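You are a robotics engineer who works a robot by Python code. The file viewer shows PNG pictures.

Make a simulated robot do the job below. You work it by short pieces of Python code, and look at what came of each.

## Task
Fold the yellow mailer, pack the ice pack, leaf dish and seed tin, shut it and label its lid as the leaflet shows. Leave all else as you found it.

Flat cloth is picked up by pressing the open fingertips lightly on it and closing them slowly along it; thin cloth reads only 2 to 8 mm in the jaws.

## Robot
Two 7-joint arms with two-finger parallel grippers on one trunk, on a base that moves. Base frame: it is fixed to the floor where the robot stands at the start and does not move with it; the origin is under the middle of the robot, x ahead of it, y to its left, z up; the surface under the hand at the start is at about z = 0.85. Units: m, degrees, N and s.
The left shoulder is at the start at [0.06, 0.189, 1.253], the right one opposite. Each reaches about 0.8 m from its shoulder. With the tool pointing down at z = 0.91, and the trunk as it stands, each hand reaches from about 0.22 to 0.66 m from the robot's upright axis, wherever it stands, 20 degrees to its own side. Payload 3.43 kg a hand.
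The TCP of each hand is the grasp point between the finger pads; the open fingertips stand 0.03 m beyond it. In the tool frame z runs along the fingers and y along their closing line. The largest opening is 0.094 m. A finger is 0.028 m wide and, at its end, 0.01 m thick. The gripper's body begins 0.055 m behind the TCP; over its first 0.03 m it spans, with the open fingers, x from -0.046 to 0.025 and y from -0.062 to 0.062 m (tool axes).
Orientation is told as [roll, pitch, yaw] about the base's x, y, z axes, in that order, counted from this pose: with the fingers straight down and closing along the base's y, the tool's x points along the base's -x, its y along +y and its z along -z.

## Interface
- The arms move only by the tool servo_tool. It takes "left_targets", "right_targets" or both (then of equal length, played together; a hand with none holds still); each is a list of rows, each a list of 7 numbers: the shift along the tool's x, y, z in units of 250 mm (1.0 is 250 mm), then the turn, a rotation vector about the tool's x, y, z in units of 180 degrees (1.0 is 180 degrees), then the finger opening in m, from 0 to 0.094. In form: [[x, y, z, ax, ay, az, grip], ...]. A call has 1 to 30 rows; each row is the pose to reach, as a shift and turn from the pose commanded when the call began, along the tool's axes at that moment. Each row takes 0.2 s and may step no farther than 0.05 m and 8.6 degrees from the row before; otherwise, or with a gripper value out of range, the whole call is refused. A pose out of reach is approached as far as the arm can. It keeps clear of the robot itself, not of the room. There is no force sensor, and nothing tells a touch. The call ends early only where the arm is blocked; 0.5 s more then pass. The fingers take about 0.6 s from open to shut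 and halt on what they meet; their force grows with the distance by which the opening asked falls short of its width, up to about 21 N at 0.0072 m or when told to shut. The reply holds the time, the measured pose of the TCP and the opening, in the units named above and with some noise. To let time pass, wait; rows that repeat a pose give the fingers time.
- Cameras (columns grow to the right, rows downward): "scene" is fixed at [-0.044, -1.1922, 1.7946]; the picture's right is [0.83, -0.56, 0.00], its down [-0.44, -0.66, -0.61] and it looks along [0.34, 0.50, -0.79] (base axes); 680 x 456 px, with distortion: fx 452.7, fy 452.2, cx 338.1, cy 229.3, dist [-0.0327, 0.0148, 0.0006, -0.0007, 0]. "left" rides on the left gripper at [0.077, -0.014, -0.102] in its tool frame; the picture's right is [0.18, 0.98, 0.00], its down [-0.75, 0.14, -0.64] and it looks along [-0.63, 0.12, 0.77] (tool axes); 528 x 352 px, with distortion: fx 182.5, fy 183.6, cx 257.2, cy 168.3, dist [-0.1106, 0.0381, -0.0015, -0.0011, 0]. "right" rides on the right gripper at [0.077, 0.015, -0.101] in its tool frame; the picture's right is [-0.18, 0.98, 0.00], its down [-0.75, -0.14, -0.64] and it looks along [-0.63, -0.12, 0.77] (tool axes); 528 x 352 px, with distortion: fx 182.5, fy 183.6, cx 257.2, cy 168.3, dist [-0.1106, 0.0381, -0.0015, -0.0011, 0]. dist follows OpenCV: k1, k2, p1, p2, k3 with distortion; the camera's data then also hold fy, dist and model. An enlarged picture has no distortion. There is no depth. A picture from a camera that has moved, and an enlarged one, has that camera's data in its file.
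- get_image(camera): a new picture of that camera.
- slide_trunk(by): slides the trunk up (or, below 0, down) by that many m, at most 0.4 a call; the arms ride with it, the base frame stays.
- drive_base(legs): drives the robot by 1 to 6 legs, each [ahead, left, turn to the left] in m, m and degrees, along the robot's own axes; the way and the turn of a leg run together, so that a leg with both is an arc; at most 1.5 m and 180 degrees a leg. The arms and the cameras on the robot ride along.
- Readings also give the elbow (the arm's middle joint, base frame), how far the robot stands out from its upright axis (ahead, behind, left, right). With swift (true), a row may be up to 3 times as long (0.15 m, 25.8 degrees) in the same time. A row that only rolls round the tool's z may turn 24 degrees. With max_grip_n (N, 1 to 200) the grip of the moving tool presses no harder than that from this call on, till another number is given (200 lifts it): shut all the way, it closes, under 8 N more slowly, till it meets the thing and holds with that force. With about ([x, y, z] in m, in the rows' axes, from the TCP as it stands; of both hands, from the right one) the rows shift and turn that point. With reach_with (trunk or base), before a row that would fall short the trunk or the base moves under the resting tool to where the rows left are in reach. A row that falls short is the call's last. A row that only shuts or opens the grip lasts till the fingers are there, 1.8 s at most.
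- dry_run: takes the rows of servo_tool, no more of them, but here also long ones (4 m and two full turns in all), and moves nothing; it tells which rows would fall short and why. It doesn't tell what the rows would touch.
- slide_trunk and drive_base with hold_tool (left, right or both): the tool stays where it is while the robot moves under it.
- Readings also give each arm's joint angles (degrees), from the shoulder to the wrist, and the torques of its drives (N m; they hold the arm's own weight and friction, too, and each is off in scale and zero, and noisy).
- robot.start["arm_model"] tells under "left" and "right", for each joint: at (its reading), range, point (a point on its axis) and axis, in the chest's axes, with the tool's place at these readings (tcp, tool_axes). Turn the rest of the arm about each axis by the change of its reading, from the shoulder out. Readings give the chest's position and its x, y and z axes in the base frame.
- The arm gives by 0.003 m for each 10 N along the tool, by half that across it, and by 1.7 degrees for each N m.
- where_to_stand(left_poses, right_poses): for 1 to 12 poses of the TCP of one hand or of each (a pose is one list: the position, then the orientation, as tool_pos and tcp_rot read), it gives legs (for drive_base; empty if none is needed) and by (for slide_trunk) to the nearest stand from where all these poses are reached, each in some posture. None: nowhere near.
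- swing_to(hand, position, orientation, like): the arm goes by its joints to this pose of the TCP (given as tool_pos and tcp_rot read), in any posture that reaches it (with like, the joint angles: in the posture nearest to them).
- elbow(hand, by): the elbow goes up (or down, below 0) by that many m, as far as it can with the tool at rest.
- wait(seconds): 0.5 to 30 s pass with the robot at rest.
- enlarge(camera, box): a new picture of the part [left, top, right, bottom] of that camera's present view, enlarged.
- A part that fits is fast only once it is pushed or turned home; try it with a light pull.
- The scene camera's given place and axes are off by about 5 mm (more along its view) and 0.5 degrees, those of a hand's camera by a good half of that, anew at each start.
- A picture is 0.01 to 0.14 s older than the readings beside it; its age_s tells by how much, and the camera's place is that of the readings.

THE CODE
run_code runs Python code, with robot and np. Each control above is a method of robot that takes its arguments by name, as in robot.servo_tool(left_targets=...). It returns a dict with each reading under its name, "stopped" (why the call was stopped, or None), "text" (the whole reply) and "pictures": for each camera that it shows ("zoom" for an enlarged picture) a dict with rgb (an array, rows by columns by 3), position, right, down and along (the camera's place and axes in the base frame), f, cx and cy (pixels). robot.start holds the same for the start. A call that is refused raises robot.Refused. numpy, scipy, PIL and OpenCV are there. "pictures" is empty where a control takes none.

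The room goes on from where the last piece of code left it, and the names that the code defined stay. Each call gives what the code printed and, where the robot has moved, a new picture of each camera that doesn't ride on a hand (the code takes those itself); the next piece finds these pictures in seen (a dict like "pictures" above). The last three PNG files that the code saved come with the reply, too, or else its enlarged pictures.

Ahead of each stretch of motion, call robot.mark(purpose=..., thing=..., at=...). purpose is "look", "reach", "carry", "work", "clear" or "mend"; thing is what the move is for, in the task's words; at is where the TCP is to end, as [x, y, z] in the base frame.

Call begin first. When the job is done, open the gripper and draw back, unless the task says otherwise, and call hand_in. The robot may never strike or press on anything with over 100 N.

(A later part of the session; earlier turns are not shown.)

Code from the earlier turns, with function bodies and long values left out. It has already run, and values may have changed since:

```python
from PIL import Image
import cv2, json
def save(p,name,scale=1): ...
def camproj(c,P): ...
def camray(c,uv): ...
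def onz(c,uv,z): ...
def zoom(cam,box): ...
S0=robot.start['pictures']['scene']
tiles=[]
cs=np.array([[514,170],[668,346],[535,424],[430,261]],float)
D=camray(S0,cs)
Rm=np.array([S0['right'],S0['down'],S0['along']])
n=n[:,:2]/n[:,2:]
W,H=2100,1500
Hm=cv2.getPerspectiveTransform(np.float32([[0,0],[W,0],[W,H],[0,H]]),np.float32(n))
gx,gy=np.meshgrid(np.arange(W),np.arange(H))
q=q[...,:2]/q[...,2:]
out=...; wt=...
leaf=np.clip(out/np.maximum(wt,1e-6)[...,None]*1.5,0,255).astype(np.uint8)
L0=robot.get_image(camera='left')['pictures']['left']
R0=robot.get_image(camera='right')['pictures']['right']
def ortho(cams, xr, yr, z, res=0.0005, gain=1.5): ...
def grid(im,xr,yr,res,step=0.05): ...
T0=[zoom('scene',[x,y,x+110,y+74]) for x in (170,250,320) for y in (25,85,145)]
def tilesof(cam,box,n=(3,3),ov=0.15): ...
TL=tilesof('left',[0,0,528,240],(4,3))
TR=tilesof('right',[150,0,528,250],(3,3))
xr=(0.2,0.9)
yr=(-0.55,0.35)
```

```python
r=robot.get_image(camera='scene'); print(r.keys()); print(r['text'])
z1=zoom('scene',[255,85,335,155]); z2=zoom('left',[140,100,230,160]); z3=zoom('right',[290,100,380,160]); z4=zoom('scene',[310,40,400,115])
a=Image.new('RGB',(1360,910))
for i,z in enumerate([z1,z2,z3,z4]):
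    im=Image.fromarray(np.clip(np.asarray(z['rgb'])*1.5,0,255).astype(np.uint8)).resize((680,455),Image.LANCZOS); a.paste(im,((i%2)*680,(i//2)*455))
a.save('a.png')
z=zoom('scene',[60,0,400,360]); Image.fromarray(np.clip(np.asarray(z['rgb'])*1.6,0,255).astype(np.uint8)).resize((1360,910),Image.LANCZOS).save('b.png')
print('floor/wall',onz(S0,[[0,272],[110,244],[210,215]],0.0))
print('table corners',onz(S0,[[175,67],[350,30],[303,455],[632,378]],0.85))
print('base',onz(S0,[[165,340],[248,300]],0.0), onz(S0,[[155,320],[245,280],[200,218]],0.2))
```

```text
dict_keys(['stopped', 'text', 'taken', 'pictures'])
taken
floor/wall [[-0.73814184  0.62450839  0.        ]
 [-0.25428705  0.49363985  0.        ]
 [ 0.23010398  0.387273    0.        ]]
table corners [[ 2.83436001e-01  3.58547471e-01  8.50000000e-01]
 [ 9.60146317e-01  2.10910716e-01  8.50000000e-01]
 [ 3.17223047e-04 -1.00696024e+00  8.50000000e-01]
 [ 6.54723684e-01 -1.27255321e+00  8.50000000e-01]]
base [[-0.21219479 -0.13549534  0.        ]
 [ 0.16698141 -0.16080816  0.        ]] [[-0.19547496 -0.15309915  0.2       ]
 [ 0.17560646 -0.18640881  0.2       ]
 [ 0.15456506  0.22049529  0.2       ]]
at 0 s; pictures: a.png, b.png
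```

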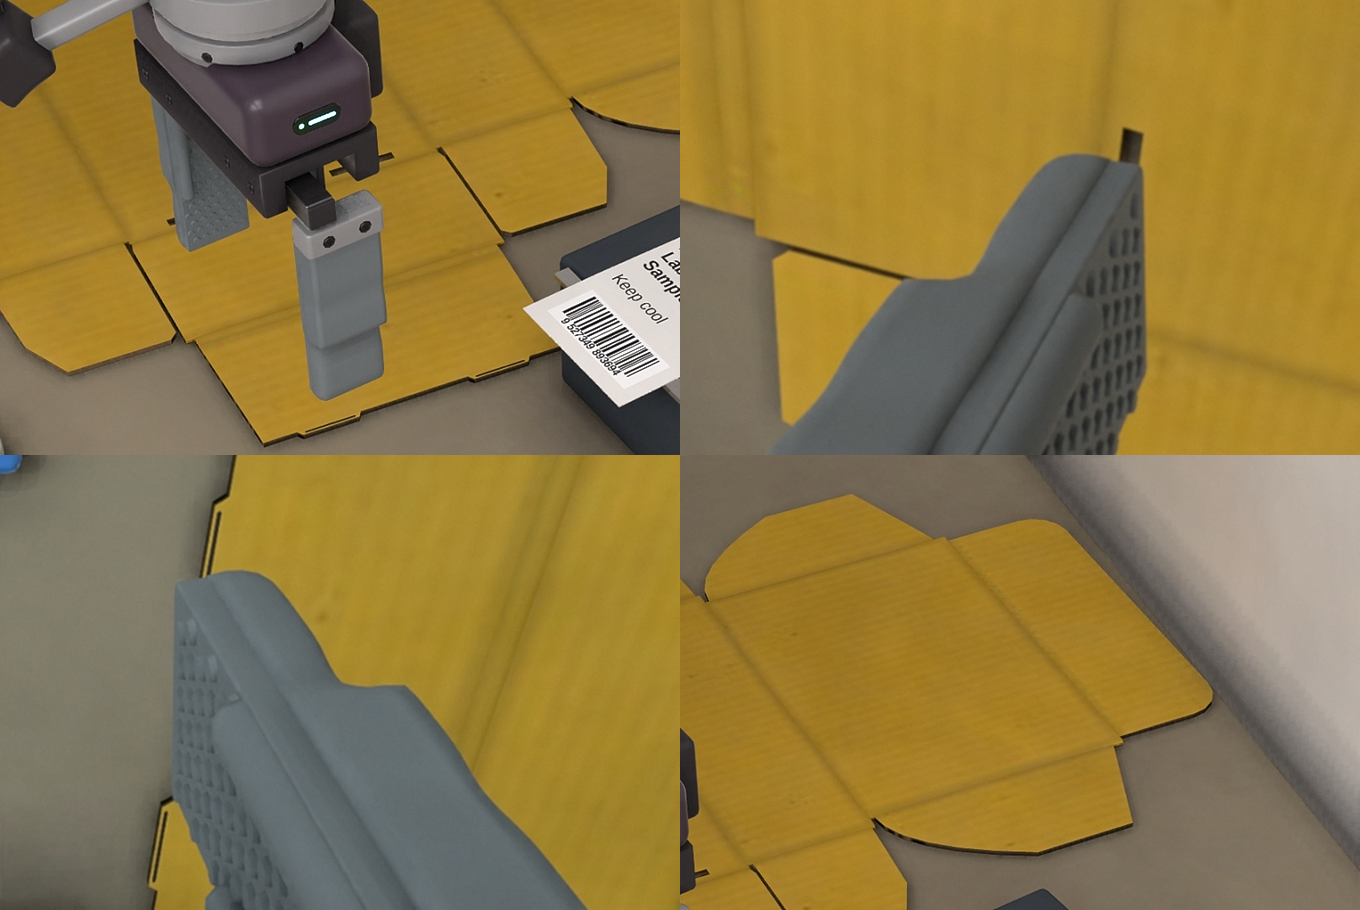

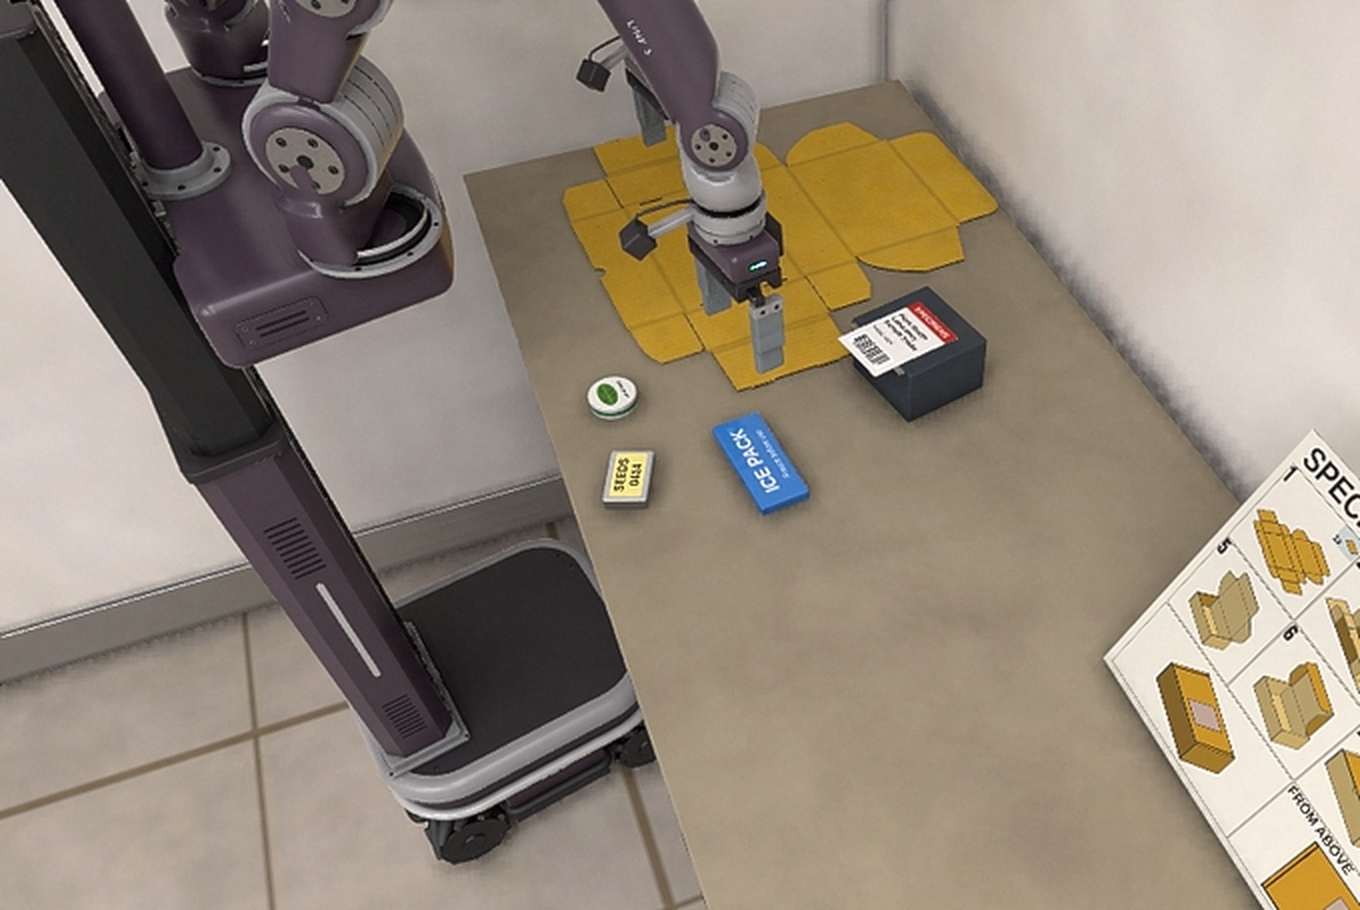

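```python
lib=r'''
import numpy as np, cv2
from scipy.spatial.transform import Rotation as Rot, Slerp
from scipy.optimize import least_squares
RZ0=np.diag([-1.,1,-1])
def rpy2R(r): return Rot.from_euler('xyz',r,degrees=True).as_matrix()@RZ0
def R2rpy(R): return Rot.from_matrix(R@RZ0).as_euler('xyz',degrees=True)
def rot(ax,deg):
    ax={'x':[1,0,0],'y':[0,1,0],'z':[0,0,1]}.get(ax,ax) if isinstance(ax,str) else ax
    ax=np.array(ax,float); return Rot.from_rotvec(ax/np.linalg.norm(ax)*np.radians(deg)).as_matrix()
def ang(Ra,Rb): return np.degrees(Rot.from_matrix(Ra.T@Rb).magnitude())
def lerp(a,b,t):
    R=a[1]@Rot.from_rotvec(Rot.from_matrix(a[1].T@b[1]).as_rotvec()*t).as_matrix()
    return (a[0]+(b[0]-a[0])*t,R,a[2]+(b[2]-a[2])*t)
def seg(a,b,ds=0.04,da=7.5,n=None):
    if n is None: n=max(1,int(np.ceil(max(np.linalg.norm(b[0]-a[0])/ds,ang(a[1],b[1])/da))))
    return [lerp(a,b,(i+1)/n) for i in range(n)]
def chain(a,pts,ds=0.04,da=7.5):
    out=[]
    for b in pts: out+=seg(a,b,ds,da); a=b
    return out
def smooth(a,pts,ds=0.04,da=7.5,n=None,r=0.35):
    # flowing path: corners are rounded, rows evenly spaced, with soft start and end
    P=[a]+list(pts); D=[a]
    for i in range(1,len(P)-1):
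        s=lerp(P[i],P[i-1],r); e=lerp(P[i],P[i+1],r); D+=seg(D[-1],s,n=20)
        for t in np.linspace(0,1,21)[1:]: D.append(lerp(lerp(s,P[i],t),lerp(P[i],e,t),t))
    D+=seg(D[-1],P[-1],n=20)
    c=np.r_[0,np.cumsum([max(np.linalg.norm(D[i+1][0]-D[i][0])/ds,ang(D[i][1],D[i+1][1])/da,abs(D[i+1][2]-D[i][2])/0.03,1e-9) for i in range(len(D)-1)])]
    m=max(1,int(np.ceil(c[-1]+1))) if n is None else n
    w=np.ones(m)
    if m>2: w[0]=w[-1]=0.5
    s=np.cumsum(w)/w.sum()*c[-1]; out=[]
    for x in s:
        i=min(np.searchsorted(c,x,side='right')-1,len(D)-2); out.append(lerp(D[i],D[i+1],min(1,(x-c[i])/(c[i+1]-c[i]))))
    return out
def torows(c,path):
    return [[float(v) for v in np.r_[c[1].T@(p-c[0])/0.25,Rot.from_matrix(c[1].T@R).as_rotvec()/np.pi,min(0.094,max(0,g))]] for p,R,g in path]
def handboxes(h,g):
    s=-1 if h=='left' else 1; B={}
    for k,n in((1,'f+'),(-1,'f-')):
        y=sorted([k*g/2,k*(g/2+0.010)]); B[n+'t']=([-0.014,y[0],0.005],[0.014,y[1],0.03])
        y=sorted([k*g/2,k*(g/2+0.015)]); B[n+'b']=([-0.014,y[0],-0.055],[0.014,y[1],0.005])
    w=max(0.05,g/2+0.015)
    B['body']=([-0.025,-w,-0.072],[0.025,w,-0.055]); B['body2']=([-0.028,-0.05,-0.105],[0.028,0.05,-0.072])
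    B['motor']=([-0.047,-0.025,-0.115],[-0.02,0.025,-0.06])
    B['wrist']=([-0.038,-0.038,-0.165],[0.038,0.038,-0.105]); B['j6']=([-0.042,-0.042,-0.245],[0.042,0.042,-0.165])
    B['cam']=([0.062,s*0.016-0.02,-0.135],[0.108,s*0.016+0.02,-0.09]); B['stalk']=([0.03,-0.01+s*0.008,-0.15],[0.08,0.01+s*0.008,-0.11])
    return B
def boxedges(lo,hi):
    C=np.array([[x,y,z] for x in(lo[0],hi[0]) for y in(lo[1],hi[1]) for z in(lo[2],hi[2])])
    return [(C[i],C[j]) for i in range(8) for j in range(i+1,8) if bin(i^j).count('1')==1]
def boxpts(lo,hi,d=0.006):
    ax=[np.linspace(lo[i],hi[i],max(2,int(np.ceil((hi[i]-lo[i])/d))+1)) for i in range(3)]
    G=np.stack(np.meshgrid(*ax,indexing='ij'),-1).reshape(-1,3)
    return G[np.any(np.isclose(G,lo)|np.isclose(G,hi),axis=1)]
def sdhand(h,pose,P):
    Q=(P-pose[0])@pose[1]; out={}
    for n,(lo,hi) in handboxes(h,pose[2]).items():
        d=np.maximum(np.array(lo)-Q,Q-np.array(hi)); out[n]=(np.linalg.norm(np.maximum(d,0),axis=1)+np.minimum(d.max(1),0)).min()
    return out
def handpts(h,pose,d=0.008): return np.concatenate([boxpts(np.array(lo),np.array(hi),d) for lo,hi in handboxes(h,pose[2]).values()])@pose[1].T+pose[0]
def handgap(l,r):
    o=sdhand('left',l,handpts('right',r,0.012)); k=min(o,key=o.get); return round(o[k],4),k
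'''
open('lib.py','w').write(lib); exec(lib)
st=robot.start
CMD={h:(np.array(st[h+'_tool_pos']),rpy2R(st[h+'_tcp_rot']),0.094) for h in('left','right')}
LAST=dict(st); LOG=[]
def meas(h,r=None):
    r=r or LAST; return (np.array(r[h+'_tool_pos']),rpy2R(r[h+'_tcp_rot']),r[h+'_finger_gap'])
def report(r):
    print('t',r.get('t'),'stopped',r['stopped'])
    for h in('left','right'):
        m=meas(h,r); print(' ',h,m[0],r[h+'_tcp_rot'],'gap',m[2],'| meas-cmd mm',np.round((m[0]-CMD[h][0])*1000,1),'deg %.1f'%ang(m[1],CMD[h][1]),'\n     q',r[h+'_joint angles'],'tau',r[h+'_joint torques'])
def go(left=None,right=None,quiet=False,**kw):
    global LAST
    n=max(len(left or []),len(right or [])); P={'left':left,'right':right}
    for h in P:
        if P[h]: P[h]=list(P[h])+[P[h][-1]]*(n-len(P[h]))
    for i in range(0,n,30):
        a={h+'_targets':torows(CMD[h],P[h][i:i+30]) for h in P if P[h]}
        r=robot.servo_tool(**a,**kw); LAST=r; LOG.append(r)
        for h in P:
            if P[h]: CMD[h]=P[h][i:i+30][-1]
        if r['stopped']: print('STOPPED',r['text']); break
    if not quiet: report(r)
    return r
def dry(left=None,right=None):
    a={}
    for h,p in(('left',left),('right',right)):
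        if p:
            if len(p)>30: p=[p[int(i)] for i in np.linspace(0,len(p)-1,30)]
            a[h+'_targets']=torows(CMD[h],p)
    if len(a)==2:
        n=max(len(v) for v in a.values()); a={k:v+[v[-1]]*(n-len(v)) for k,v in a.items()}
    return robot.dry_run(**a)['text']
def draw(c,segs,col=(255,0,0),im=None,scale=1,gain=1.4):
    if im is None:
        im=np.clip(np.asarray(c['rgb'])*gain,0,255).astype(np.uint8)
        if scale!=1: im=cv2.resize(im,None,fx=scale,fy=scale,interpolation=cv2.INTER_CUBIC)
    for a,b in segs:
        P=np.linspace(a,b,8)
        if ((P-c['position'])@np.array(c['along'])).min()<0.015: continue
        uv=(camproj(c,P)+0.5)*scale-0.5
        if np.abs(uv).max()>5000: continue
        cv2.polylines(im,[np.round(uv*16).astype(np.int32)],False,col,1,cv2.LINE_AA,4)
    return im
def handsegs(h,pose): return [(pose[1]@a+pose[0],pose[1]@b+pose[0]) for lo,hi in handboxes(h,pose[2]).values() for a,b in boxedges(lo,hi)]
ZL=zoom('left',[100,90,420,270]); ZR=zoom('right',[100,90,420,270]); ZS=zoom('scene',[200,0,350,160])
a=np.vstack([draw(ZL,handsegs('left',CMD['left']),scale=2),draw(ZR,handsegs('right',CMD['right']),scale=2)]); Image.fromarray(a).save('a.png')
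Image.fromarray(draw(ZS,handsegs('right',CMD['right'])+handsegs('left',CMD['left']),scale=2)).save('b.png')
```

```text
at 0 s; pictures: a.png, b.png
```

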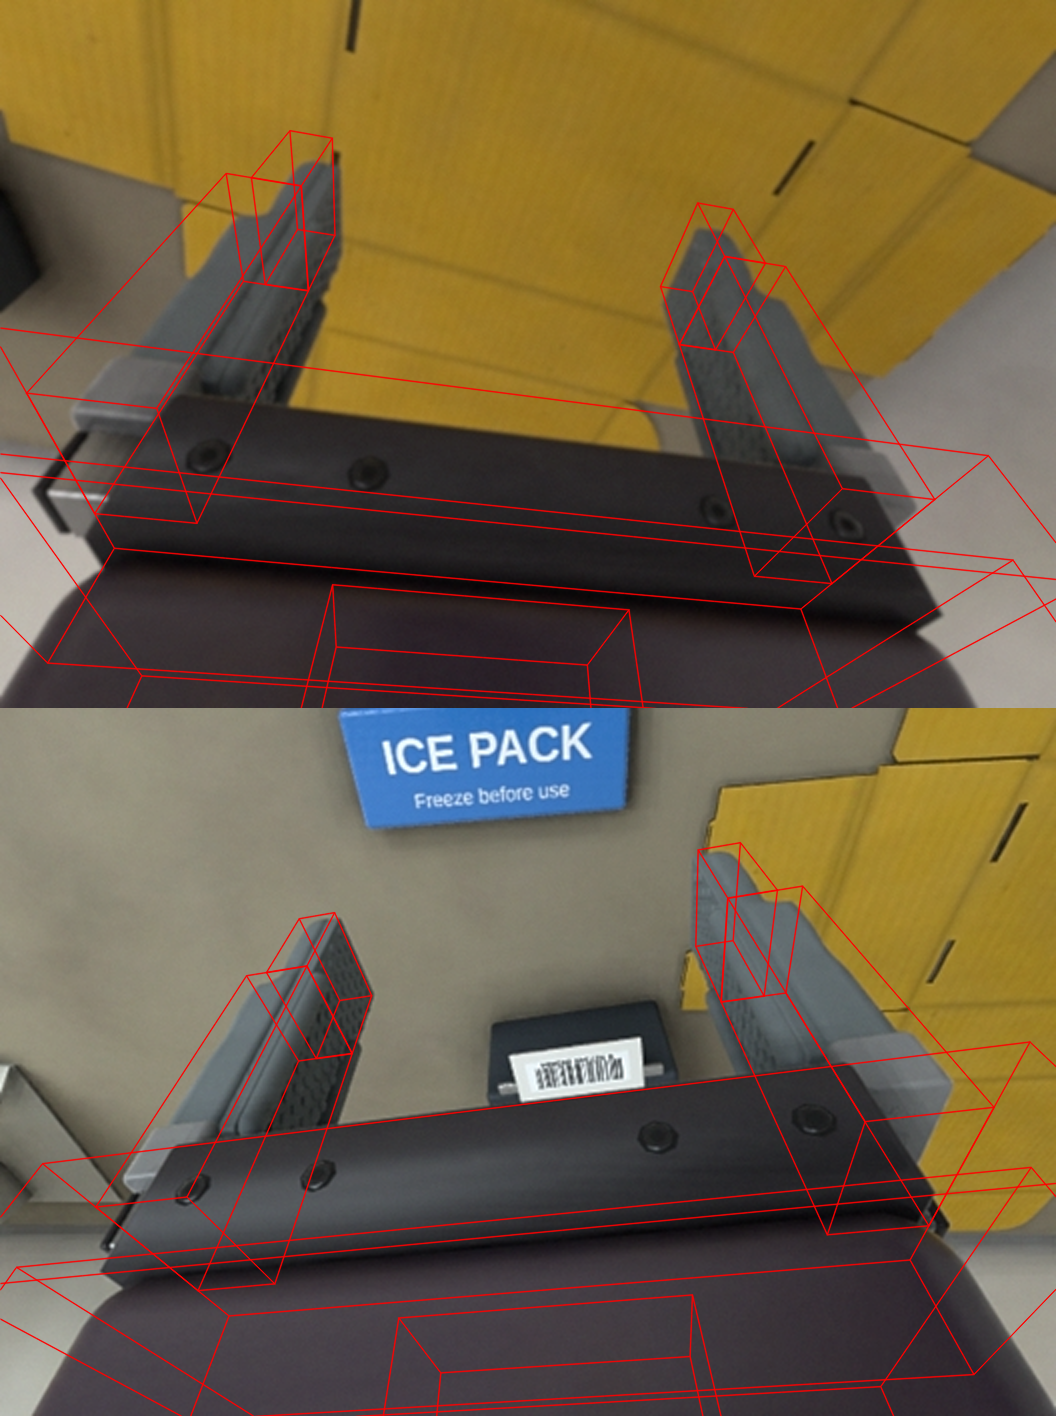

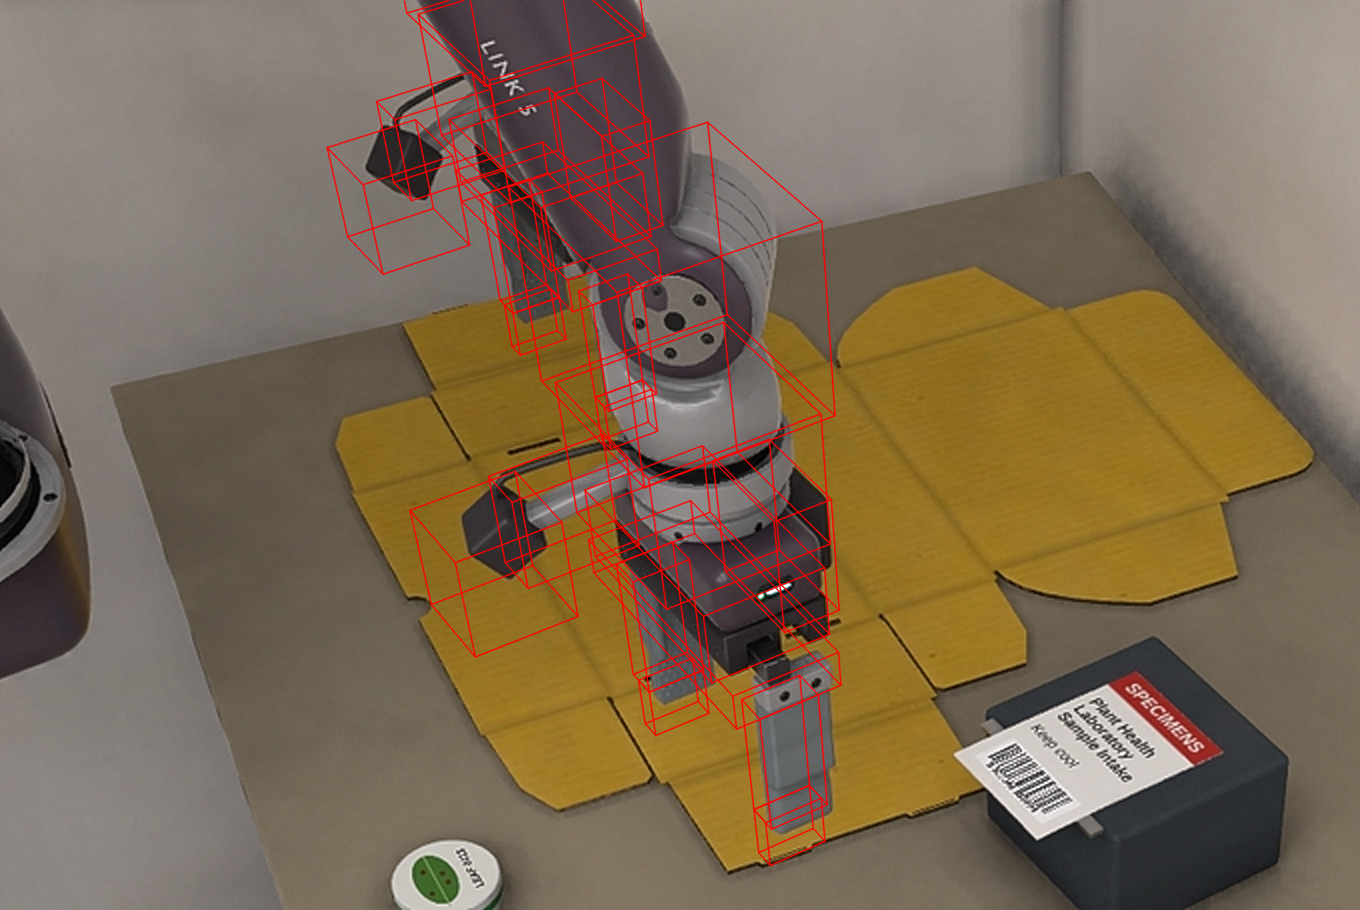

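```python
BO=np.array([0.484,-0.009,0.85]); BY=-7.8
def RB(): return rot('z',BY)
def W(u,v,w): return BO+RB()@np.array([u,v,w])
def toB(p): return (np.asarray(p)-BO)@RB()
def ori(yaw=0,lu=0,lv=0): return RB()@rot('y',-lu)@rot('x',lv)@rot('z',yaw)@RZ0
def PZ(u,v,w,yaw=0,lu=0,lv=0,g=0.094,pt=(0,0,0.03)):
    R=ori(yaw,lu,lv); return (W(u,v,w)-R@np.array(pt,float),R,g)
def mark(purpose,thing,pose): robot.mark(purpose=purpose,thing=thing,at=[float(x) for x in pose[0]])
def gaps(l,r):
    n=max(len(l),len(r)); l=list(l)+[l[-1]]*(n-len(l)); r=list(r)+[r[-1]]*(n-len(r))
    return min((handgap(a,b)+(i,) for i,(a,b) in enumerate(zip(l,r))))
Lh=PZ(0.02,0.05,0.085); Rh=PZ(-0.168,-0.085,0.07,yaw=90,lu=5,pt=(0,0.047,0.03))
pr=smooth(CMD['right'],[Rh]); pl=smooth(CMD['left'],[Lh],n=len(pr)-3)
print(len(pr),gaps(pl,pr),Lh[0],Rh[0]); print(dry(pl,pr))
```

```text
12 (np.float64(0.0557), 'cam', 11) [0.51060074 0.03782308 0.965     ] [ 0.34981601 -0.07641286  0.95398216]
every row is in reach
at 0 s; pictures: scene
```

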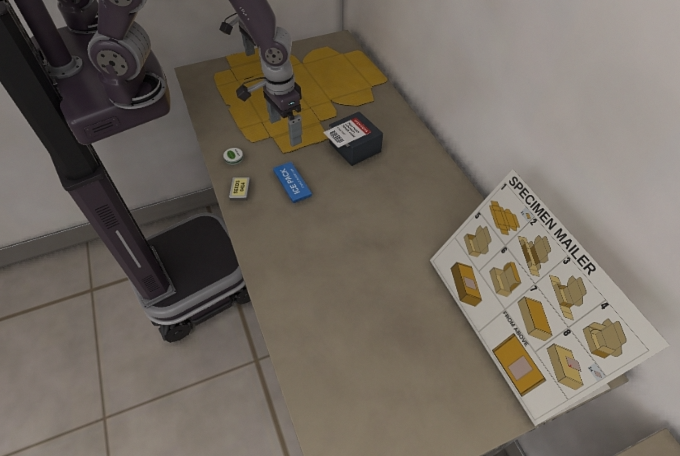

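```python
def snap(cam,box=None,n=None):
    if cam=='scene': box=box or [170,20,420,220]; n=n or (3,3)
    else: box=box or [0,0,528,250]; n=n or (5,4)
    T=tilesof(cam,box,n); f=robot.get_image(camera=cam)['pictures'][cam]
    return dict(cam=cam,tiles=T,full=f,pose=None if cam=='scene' else meas(cam))
V0={c:snap(c) for c in('left','right','scene')}
mark('reach','yellow mailer',Rh)
go(pl,pr)
V1={c:snap(c) for c in('left','right','scene')}
a=np.vstack([draw(V1[h]['full'],handsegs(h,CMD[h])[:24],scale=2) for h in('left','right')]); Image.fromarray(a).save('a.png')
```

```text
t 3.5 stopped None
  left [0.5102 0.0386 0.9651] [-0.1, -0.1, -7.7] gap 0.0942 | meas-cmd mm [-0.4  0.8  0.1] deg 0.2 
     q [-18.5, 53.2, 15.7, 76.1, 0.1, 34.8, 10.7] tau [0.49, -14.86, -10.54, -2.8, 0.03, 0.09, 0.13]
  right [ 0.35   -0.0774  0.9523] [-4.8, 0.3, 82.2] gap 0.0941 | meas-cmd mm [ 0.2 -1.  -1.7] deg 0.4 
     q [-23.1, 21.7, 48.9, 100.8, -31.7, 5.2, -27.7] tau [0.07, -10.31, -8.03, -1.76, -0.15, -0.23, 0.1]
at 4 s; pictures: scene, a.png
```

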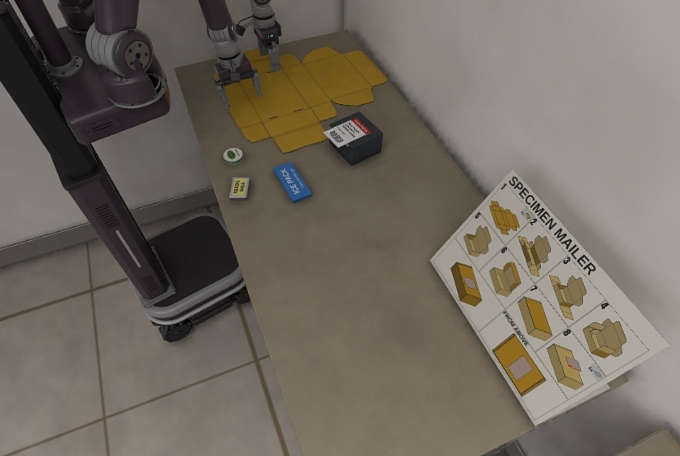

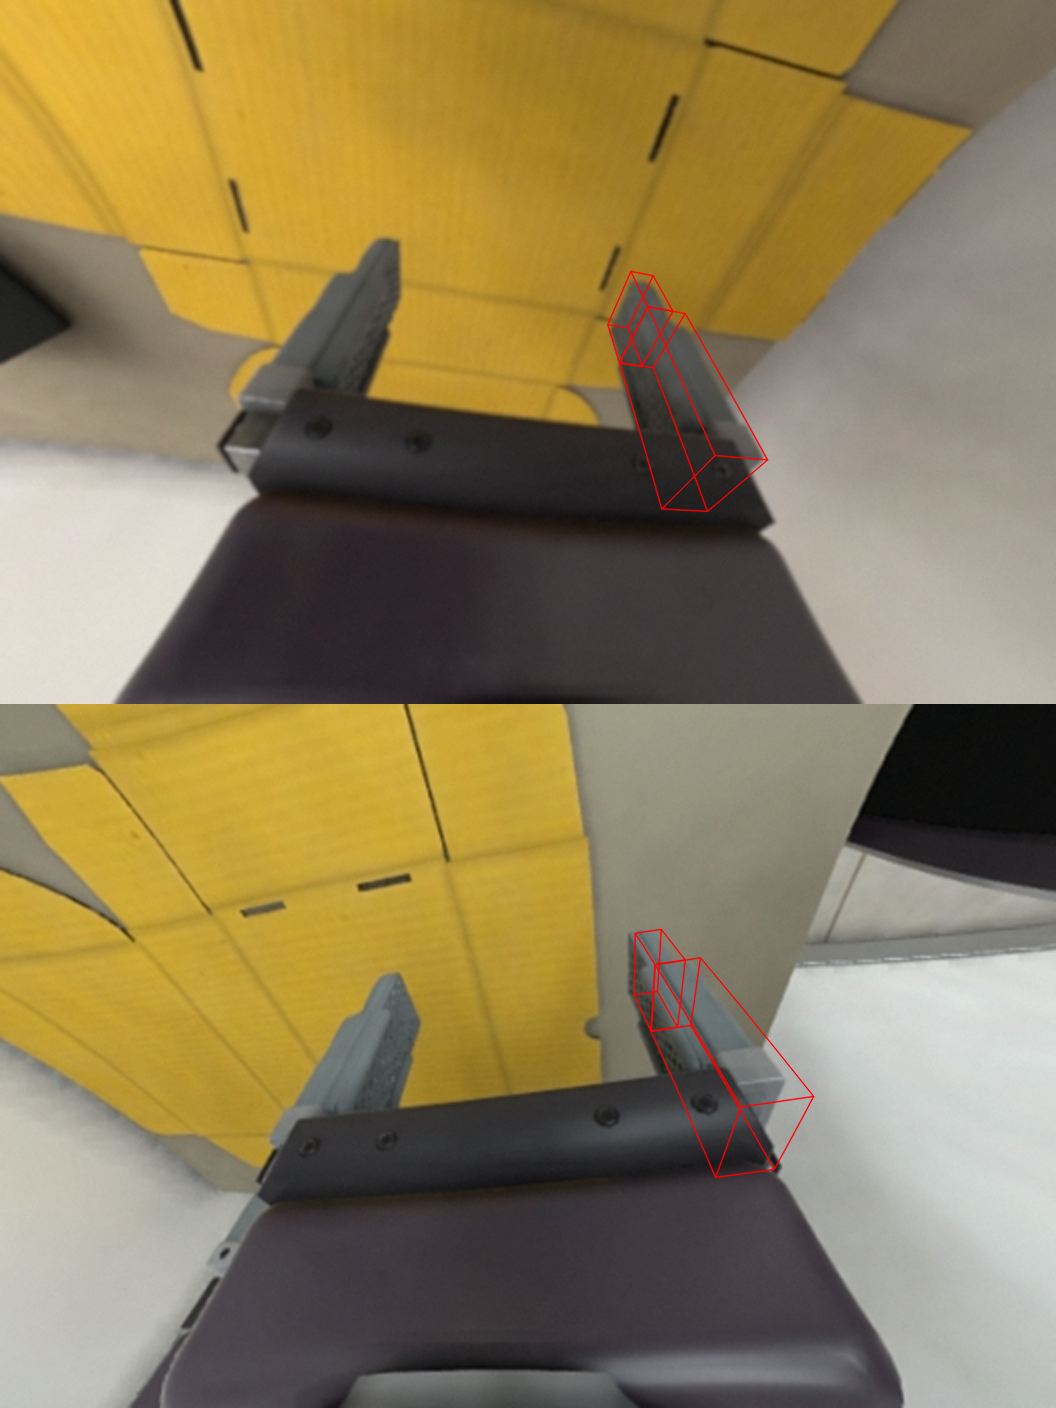

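```python
def sample(cams,P,shape,fix=None):
    out=np.zeros(shape+(3,)); wt=np.zeros(shape)
    for c in cams:
        if fix: c=fix(c)
        uv=camproj(c,P).reshape(shape+(2,)).astype(np.float32); h,w=c['rgb'].shape[:2]
        fr=((P-np.array(c['position']))@np.array(c['along'])>0.01).reshape(shape)
        m=np.clip(np.minimum(np.minimum(uv[...,0],w-1-uv[...,0]),np.minimum(uv[...,1],h-1-uv[...,1])),0,30)*fr
        if m.max()==0: continue
        out+=cv2.remap(np.asarray(c['rgb']).astype(np.uint8),uv[...,0],uv[...,1],cv2.INTER_CUBIC)*m[...,None]; wt+=m
    return out/np.maximum(wt,1e-6)[...,None],wt>0
def orthoB(cams,ur,vr,w,res=0.0005,fix=None):
    us=np.arange(ur[1],ur[0],-res); vs=np.arange(vr[1],vr[0],-res); U,V=np.meshgrid(us,vs,indexing='ij')
    P=BO+np.stack([U,V,np.full_like(U,w)],-1).reshape(-1,3)@RB().T
    return sample(cams,P,U.shape,fix)
def u8(a,g=1.4): return np.clip(a*g,0,255).astype(np.uint8)
ur=(-0.2,0.45); vr=(-0.33,0.35)
im,_=orthoB(V1['scene']['tiles'],ur,vr,0.003)
Image.fromarray(grid(u8(im),ur,vr,0.0005)).save('a.png')
```

```text
at 4 s; pictures: a.png
```

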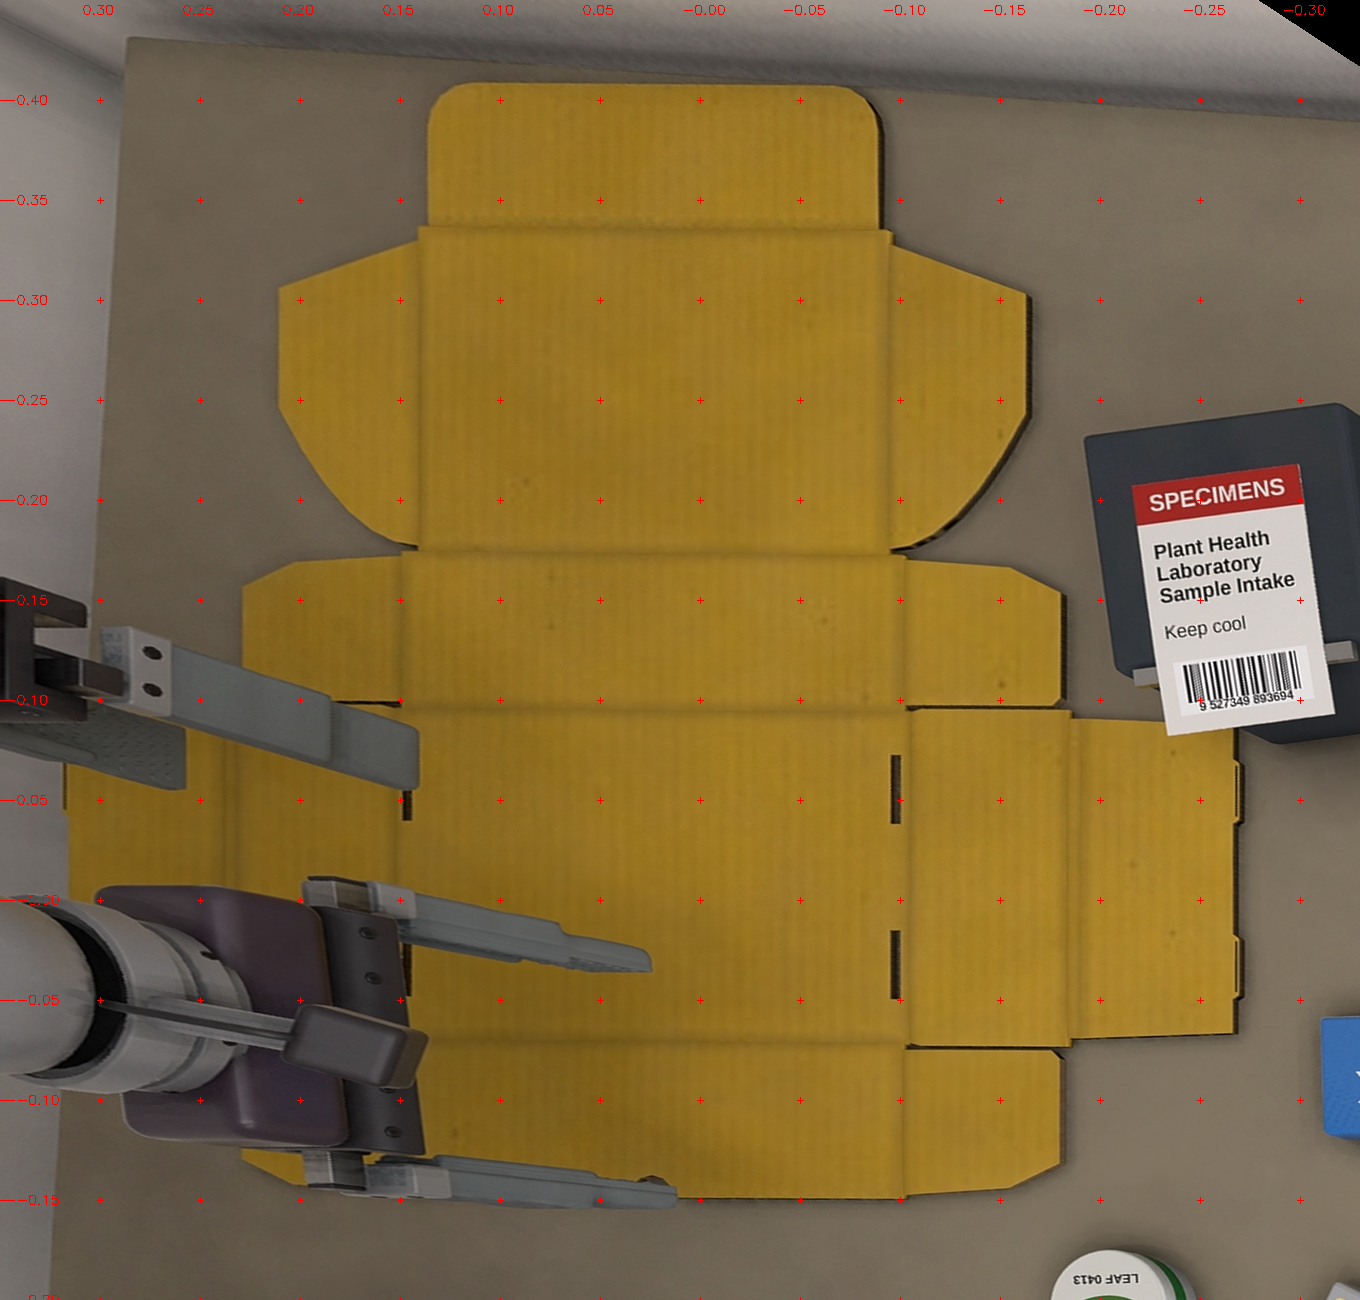

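```python
for V in (V0,V1):
  for h in('left','right'):
    T=V[h]['tiles']; Pp=np.array([t['position'] for t in T]); Al=np.array([t['along'] for t in T]); p,R,g=V[h]['pose']
    print(h,Pp.std(0).round(5),Al.std(0).round(5),((Pp.mean(0)-p)@R).round(4),(Al.mean(0)@R).round(4),(np.mean([t['right'] for t in T],0)@R).round(4))
SC={'left':[(159,214),(209,220),(321,231),(361,235)],'right':[(155,221),(193,218),(303,206),(352,199)]}
ims=[];SZ={}
for h in SC:
    SZ[h]=[zoom(h,[x-24,y-16,x+24,y+16]) for x,y in SC[h]]
    ims.append(np.hstack([cv2.resize(u8(np.asarray(z['rgb']),3.0),(396,264)) for z in SZ[h]]))
    print([ (z['rgb'].shape,round(z['f'])) for z in SZ[h]])
Image.fromarray(np.vstack(ims)).save('a.png')
```

```text
left [0. 0. 0.] [0. 0. 0.] [ 0.075  -0.0124 -0.1005] [-0.6318  0.1171  0.7663] [0.1855 0.9827 0.0029]
right [0. 0. 0.] [0. 0. 0.] [ 0.0757  0.0139 -0.1006] [-0.6317 -0.1194  0.7659] [-0.1832  0.9831  0.0021]
left [0. 0. 0.] [0. 0. 0.] [ 0.0774 -0.0137 -0.1004] [-0.6308  0.1177  0.767 ] [0.1845 0.9827 0.001 ]
right [0. 0. 0.] [0. 0. 0.] [ 0.0766  0.0124 -0.1023] [-0.6324 -0.1171  0.7658] [-1.818e-01  9.832e-01  2.000e-04]
[((354, 528, 3), 1808), ((354, 528, 3), 1910), ((354, 528, 3), 1851), ((354, 528, 3), 1759)]
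[((354, 528, 3), 1791), ((354, 528, 3), 1891), ((354, 528, 3), 1932), ((354, 528, 3), 1811)]
at 4 s; pictures: a.png
```

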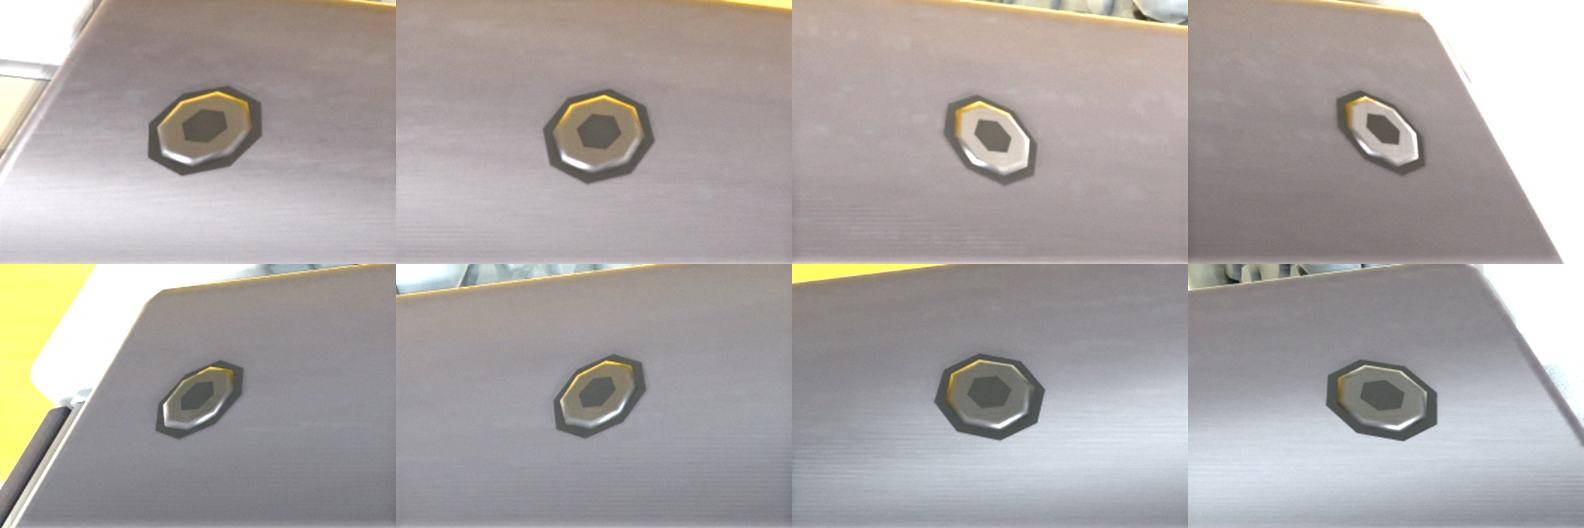

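```python
def camR(c): 
    R=np.array([c['right'],c['down'],c['along']]).T; U,_,Vt=np.linalg.svd(R); return U@Vt
DEL={'left':np.zeros(6),'right':np.zeros(6),'scene':np.zeros(6)}
def fixc(c,d):
    R=camR(c); c2=dict(c); c2['position']=np.array(c['position'])+R@d[:3]; R=R@Rot.from_rotvec(d[3:]).as_matrix()
    c2['right'],c2['down'],c2['along']=R.T; return c2
FIX={k:(lambda c,k=k:fixc(c,DEL[k])) for k in DEL}
PAIRS={h:[(V[h]['full'],V[h]['pose']) for V in(V0,V1)] for h in('left','right')}
def mount(h):
    t=np.mean([(np.array(c['position'])-p[0])@p[1] for c,p in PAIRS[h]],0); R=Rot.from_matrix([p[1].T@camR(c) for c,p in PAIRS[h]]).mean().as_matrix(); return t,R
MT={'left':(np.array([0.0768,-0.0137,-0.1015]),mount('left')[1]),'right':(np.array([0.0768,0.0145,-0.1013]),mount('right')[1])}
G=dict(sv0=.118,sv1=.1225,su0=.027,su1=.060,fH=.1586,ev=.2016,iv=.287,oa=.083,ia0=.080,ia1=.0775,lv=.185,tu=.392,tv=.111,e0=.157,e1=.154,l0=.3125,l1=.2905,eb=.085)
GK=list(G)
def edges(g):
    E=[]  # (a,b,outward normal, search half range)
    for s in(1,-1):
        for t in(1,-1):
            E+=[((t*(g['su0']+.003),s*g['sv0']),(t*(g['su1']-.003),s*g['sv0']),(0,s),4),((t*(g['su0']+.003),s*g['sv1']),(t*(g['su1']-.003),s*g['sv1']),(0,-s),4)]
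            m=s*(g['sv0']+g['sv1'])/2
            E+=[((t*g['su0'],m-.0005),(t*g['su0'],m+.0005),(t,0),3),((t*g['su1'],m-.0005),(t*g['su1'],m+.0005),(-t,0),3)]
            E+=[((t*.095,s*g['ev']),(t*.135,s*g['ev']),(0,s),5),((t*g['ia0'],s*.218),(t*g['ia1'],s*.282),(t,0),6),((t*g['e0'],s*.135),(t*g['e1'],s*.170),(t,0),4)]
        E+=[((-g['fH'],s*.02),(-g['fH'],s*.12),(-1,0),10),((-.02,s*g['iv']),(.02,s*g['iv']),(0,s),5),((.235,s*g['lv']),(.285,s*g['lv']),(0,s),5),((g['tu'],s*.005),(g['tu'],s*.08),(1,0),6),((.33,s*g['tv']),(.365,s*g['tv']),(0,s),4),((g['l0'],s*.125),(g['l1'],s*.178),(.92,s*.38),5)]
    P=np.concatenate([np.linspace(a,b,n) for a,b,_,n in E]); N=np.concatenate([np.tile(np.array(k)/np.linalg.norm(k),(n,1)) for a,b,k,n in E])
    return P,N
def yel(rgb):
    rgb=np.asarray(rgb,float); return (rgb[...,0]*0.6+rgb[...,1]*0.4-rgb[...,2])
def bl2w(P,b):
    return np.c_[P,np.zeros(len(P))]@rot('z',b[3]).T+np.array([b[0],b[1],b[2]])
def findedges(v,Pw,Nw,Tw,rng,fix):
    s=np.arange(-rng,rng+1e-9,0.0002); prof=0
    for o in(-0.0006,0,0.0006):
        Q=Pw[:,None]+Nw[:,None]*s[None,:,None]+o*Tw[:,None]
        im,ok=sample(v['tiles'],Q.reshape(-1,3),Q.shape[:2],fix); prof=prof+yel(im)/3
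    from scipy.ndimage import gaussian_filter1d
    d=-gaussian_filter1d(prof,2.5,axis=1,order=1); i=np.argmax(d-np.abs(s)[None]/rng*0.3*d.max(1,keepdims=True),1); k=np.arange(len(i))
    hi=prof[k,np.clip(i-8,0,len(s)-1)]; lo=prof[k,np.clip(i+8,0,len(s)-1)]
    good=ok.all(1)&(hi>55)&(hi-lo>35)&(i>3)&(i<len(s)-4)
    Q=Pw+Nw*s[i][:,None]; c=fix(v['full']); D=(Q-c['position'])@camR(c); return good,D/np.linalg.norm(D,axis=1,keepdims=True)
scr={'left':[(204,126),(203,131),(201,136),(195,129)],'right':[(197,132),(202,127),(197,128),(194,131)]}
SD={h:np.array([camray(z,[((x+.5)*528/396-.5,(y+.5)*354/264-.5)])[0]@camR(z) for z,(x,y) in zip(SZ[h],scr[h])]) for h in scr}
views=[V[c] for V in(V0,V1) for c in('left','right','scene')]
bp=np.array([0.484,-0.009,0.853,-7.8]); sp=np.array([0.023,-0.063,0.025,0.041])
DEL['scene'][3:]=0
# coarse start for the scene camera and the left camera
c=V1['scene']['full']; a=(W(0.0115,0.024,0.003)-c['position'])@camR(c); b=(W(0,0,0.003)-c['position'])@camR(c); a/=np.linalg.norm(a); b/=np.linalg.norm(b); DEL['scene'][3:]=np.cross(a,b)
DEL['left'][:3]=MT['left'][1].T@np.array([0.003,0,0])
def unpack(x): return x[:4],dict(zip(GK,x[4:4+len(GK)])),{k:x[4+len(GK)+6*i:10+len(GK)+6*i] for i,k in enumerate(('left','right','scene'))},x[-4:]
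G0=np.array([G[k] for k in GK])
def resid(x,obs,split=False):
    b,g,d,sp=unpack(x); P,N=edges(g); Pw=bl2w(P,b); Nw=np.c_[N,np.zeros(len(N))]@rot('z',b[3]).T; out=[]
    for v,(good,D) in zip(views,obs):
        c=fixc(v['full'],d[v['cam']]); Dw=D[good]@camR(c).T; o=c['position']; Q=o+Dw*((b[2]-o[2])/Dw[:,2])[:,None]
        out.append(((Q-Pw[good])*Nw[good]).sum(1)/(0.0003/np.abs(Dw[:,2])))
    if split: return out
    for h in('left','right'):
        t,R=MT[h]; t=t+R@d[h][:3]; R=R@Rot.from_rotvec(d[h][3:]).as_matrix()
        S=np.array([[sp[0],y,sp[1]] for y in(-sp[3],-sp[2],sp[2],sp[3])]); q=(S-t)@R; q/=np.linalg.norm(q,axis=1,keepdims=True)
        out.append(((q-SD[h])/0.003).ravel()); out.append(d[h][:3]/0.002); out.append(d[h][3:]/0.005)
    out+=[d['scene'][:3]/0.006,d['scene'][3:]/0.009,(x[4:4+len(GK)]-G0)/0.01,[(b[2]-0.853)/0.005]]
    return np.concatenate(out)
x=np.r_[bp,G0,DEL['left'],DEL['right'],DEL['scene'],sp]
for rng in(0.009,0.005,0.003,0.0022,0.0022):
    b,g,d,sp=unpack(x); DEL.update({k:v.copy() for k,v in d.items()}); P,N=edges(g); Pw=bl2w(P,b); Nw=np.c_[N,np.zeros(len(N))]@rot('z',b[3]).T; Tw=np.cross(Nw,[0,0,1])
    obs=[findedges(v,Pw,Nw,Tw,rng,FIX[v['cam']]) for v in views]
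    s=least_squares(resid,x,args=(obs,),loss='soft_l1',f_scale=1.5,x_scale=np.r_[[.001]*3,.1,[.001]*(len(x)-4)]); x=s.x
    print(rng,[(len(r),round(float(np.median(np.abs(r))),2)) for r in resid(x,obs,True)])
b,g,d,sp=unpack(x); DEL.update({k:v.copy() for k,v in d.items()})
print(b,{k:round(v,4) for k,v in g.items()},sp)
for k in d: print(k,(d[k][:3]*1000).round(1),np.degrees(d[k][3:]).round(2))
cov=np.linalg.inv(s.jac.T@s.jac); print('sd',np.sqrt(np.diag(cov))[:4])
```

```text
0.009 [(71, 0.97), (85, 0.44), (145, 0.23), (77, 0.87), (38, 0.31), (131, 0.21)]
0.005 [(93, 0.92), (86, 0.42), (138, 0.08), (86, 0.89), (75, 0.32), (132, 0.07)]
0.003 [(93, 0.88), (86, 0.32), (134, 0.06), (86, 0.87), (75, 0.12), (127, 0.06)]
0.0022 [(92, 0.71), (86, 0.31), (134, 0.03), (86, 0.85), (75, 0.06), (127, 0.03)]
0.0022 [(92, 0.69), (86, 0.39), (134, 0.02), (86, 0.65), (75, 0.16), (125, 0.02)]
[ 0.4807066  -0.00872228  0.85854317 -7.46770706] {'sv0': np.float64(0.1158), 'sv1': np.float64(0.1202), 'su0': np.float64(0.026), 'su1': np.float64(0.0592), 'fH': np.float64(0.1566), 'ev': np.float64(0.198), 'iv': np.float64(0.2818), 'oa': np.float64(0.083), 'ia0': np.float64(0.0774), 'ia1': np.float64(0.075), 'lv': np.float64(0.1803), 'tu': np.float64(0.3848), 'tv': np.float64(0.1086), 'e0': np.float64(0.1536), 'e1': np.float64(0.1513), 'l0': np.float64(0.3042), 'l1': np.float64(0.2853), 'eb': np.float64(0.085)} [ 0.01873177 -0.0638866   0.02379793  0.04336407]
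left [-1.2 -1.7 -8.1] [ 0.58  0.14 -0.28]
right [ 2.   3.5 -7.3] [ 0.03 -0.11 -0.37]
scene [ 3.2 -2.1 18. ] [-0.29 -0.33 -0.49]
sd [0.00032518 0.00021011 0.00254605 0.04085044]
at 4 s; pictures: none, as the robot has not moved
```

```python
FB={'left':[[160,110,235,165],[285,130,360,185]],'right':[[160,125,235,180],[290,105,365,160]]}
FZ={h:[zoom(h,bx) for bx in FB[h]] for h in FB}
def toolcam(c,h,d=None):
    d=DEL[h] if d is None else d; t,R=MT[h]; c2=dict(c); c2['position']=t+R@d[:3]; R=R@Rot.from_rotvec(d[3:]).as_matrix(); c2['right'],c2['down'],c2['along']=R.T; return c2
I3=(np.zeros(3),np.eye(3),0.094)
rows=[]
for h in FZ:
    rows.append(np.hstack([draw(toolcam(z,h,np.zeros(6)),[s for s in handsegs(h,I3)[:48] if min(s[0][2],s[1][2])>0.029],scale=1.5,gain=1.8) for z in FZ[h]]))
Image.fromarray(np.vstack(rows)).save('a.png'); print(rows[0].shape)
```

```text
(531, 1584, 3)
at 4 s; pictures: a.png
```

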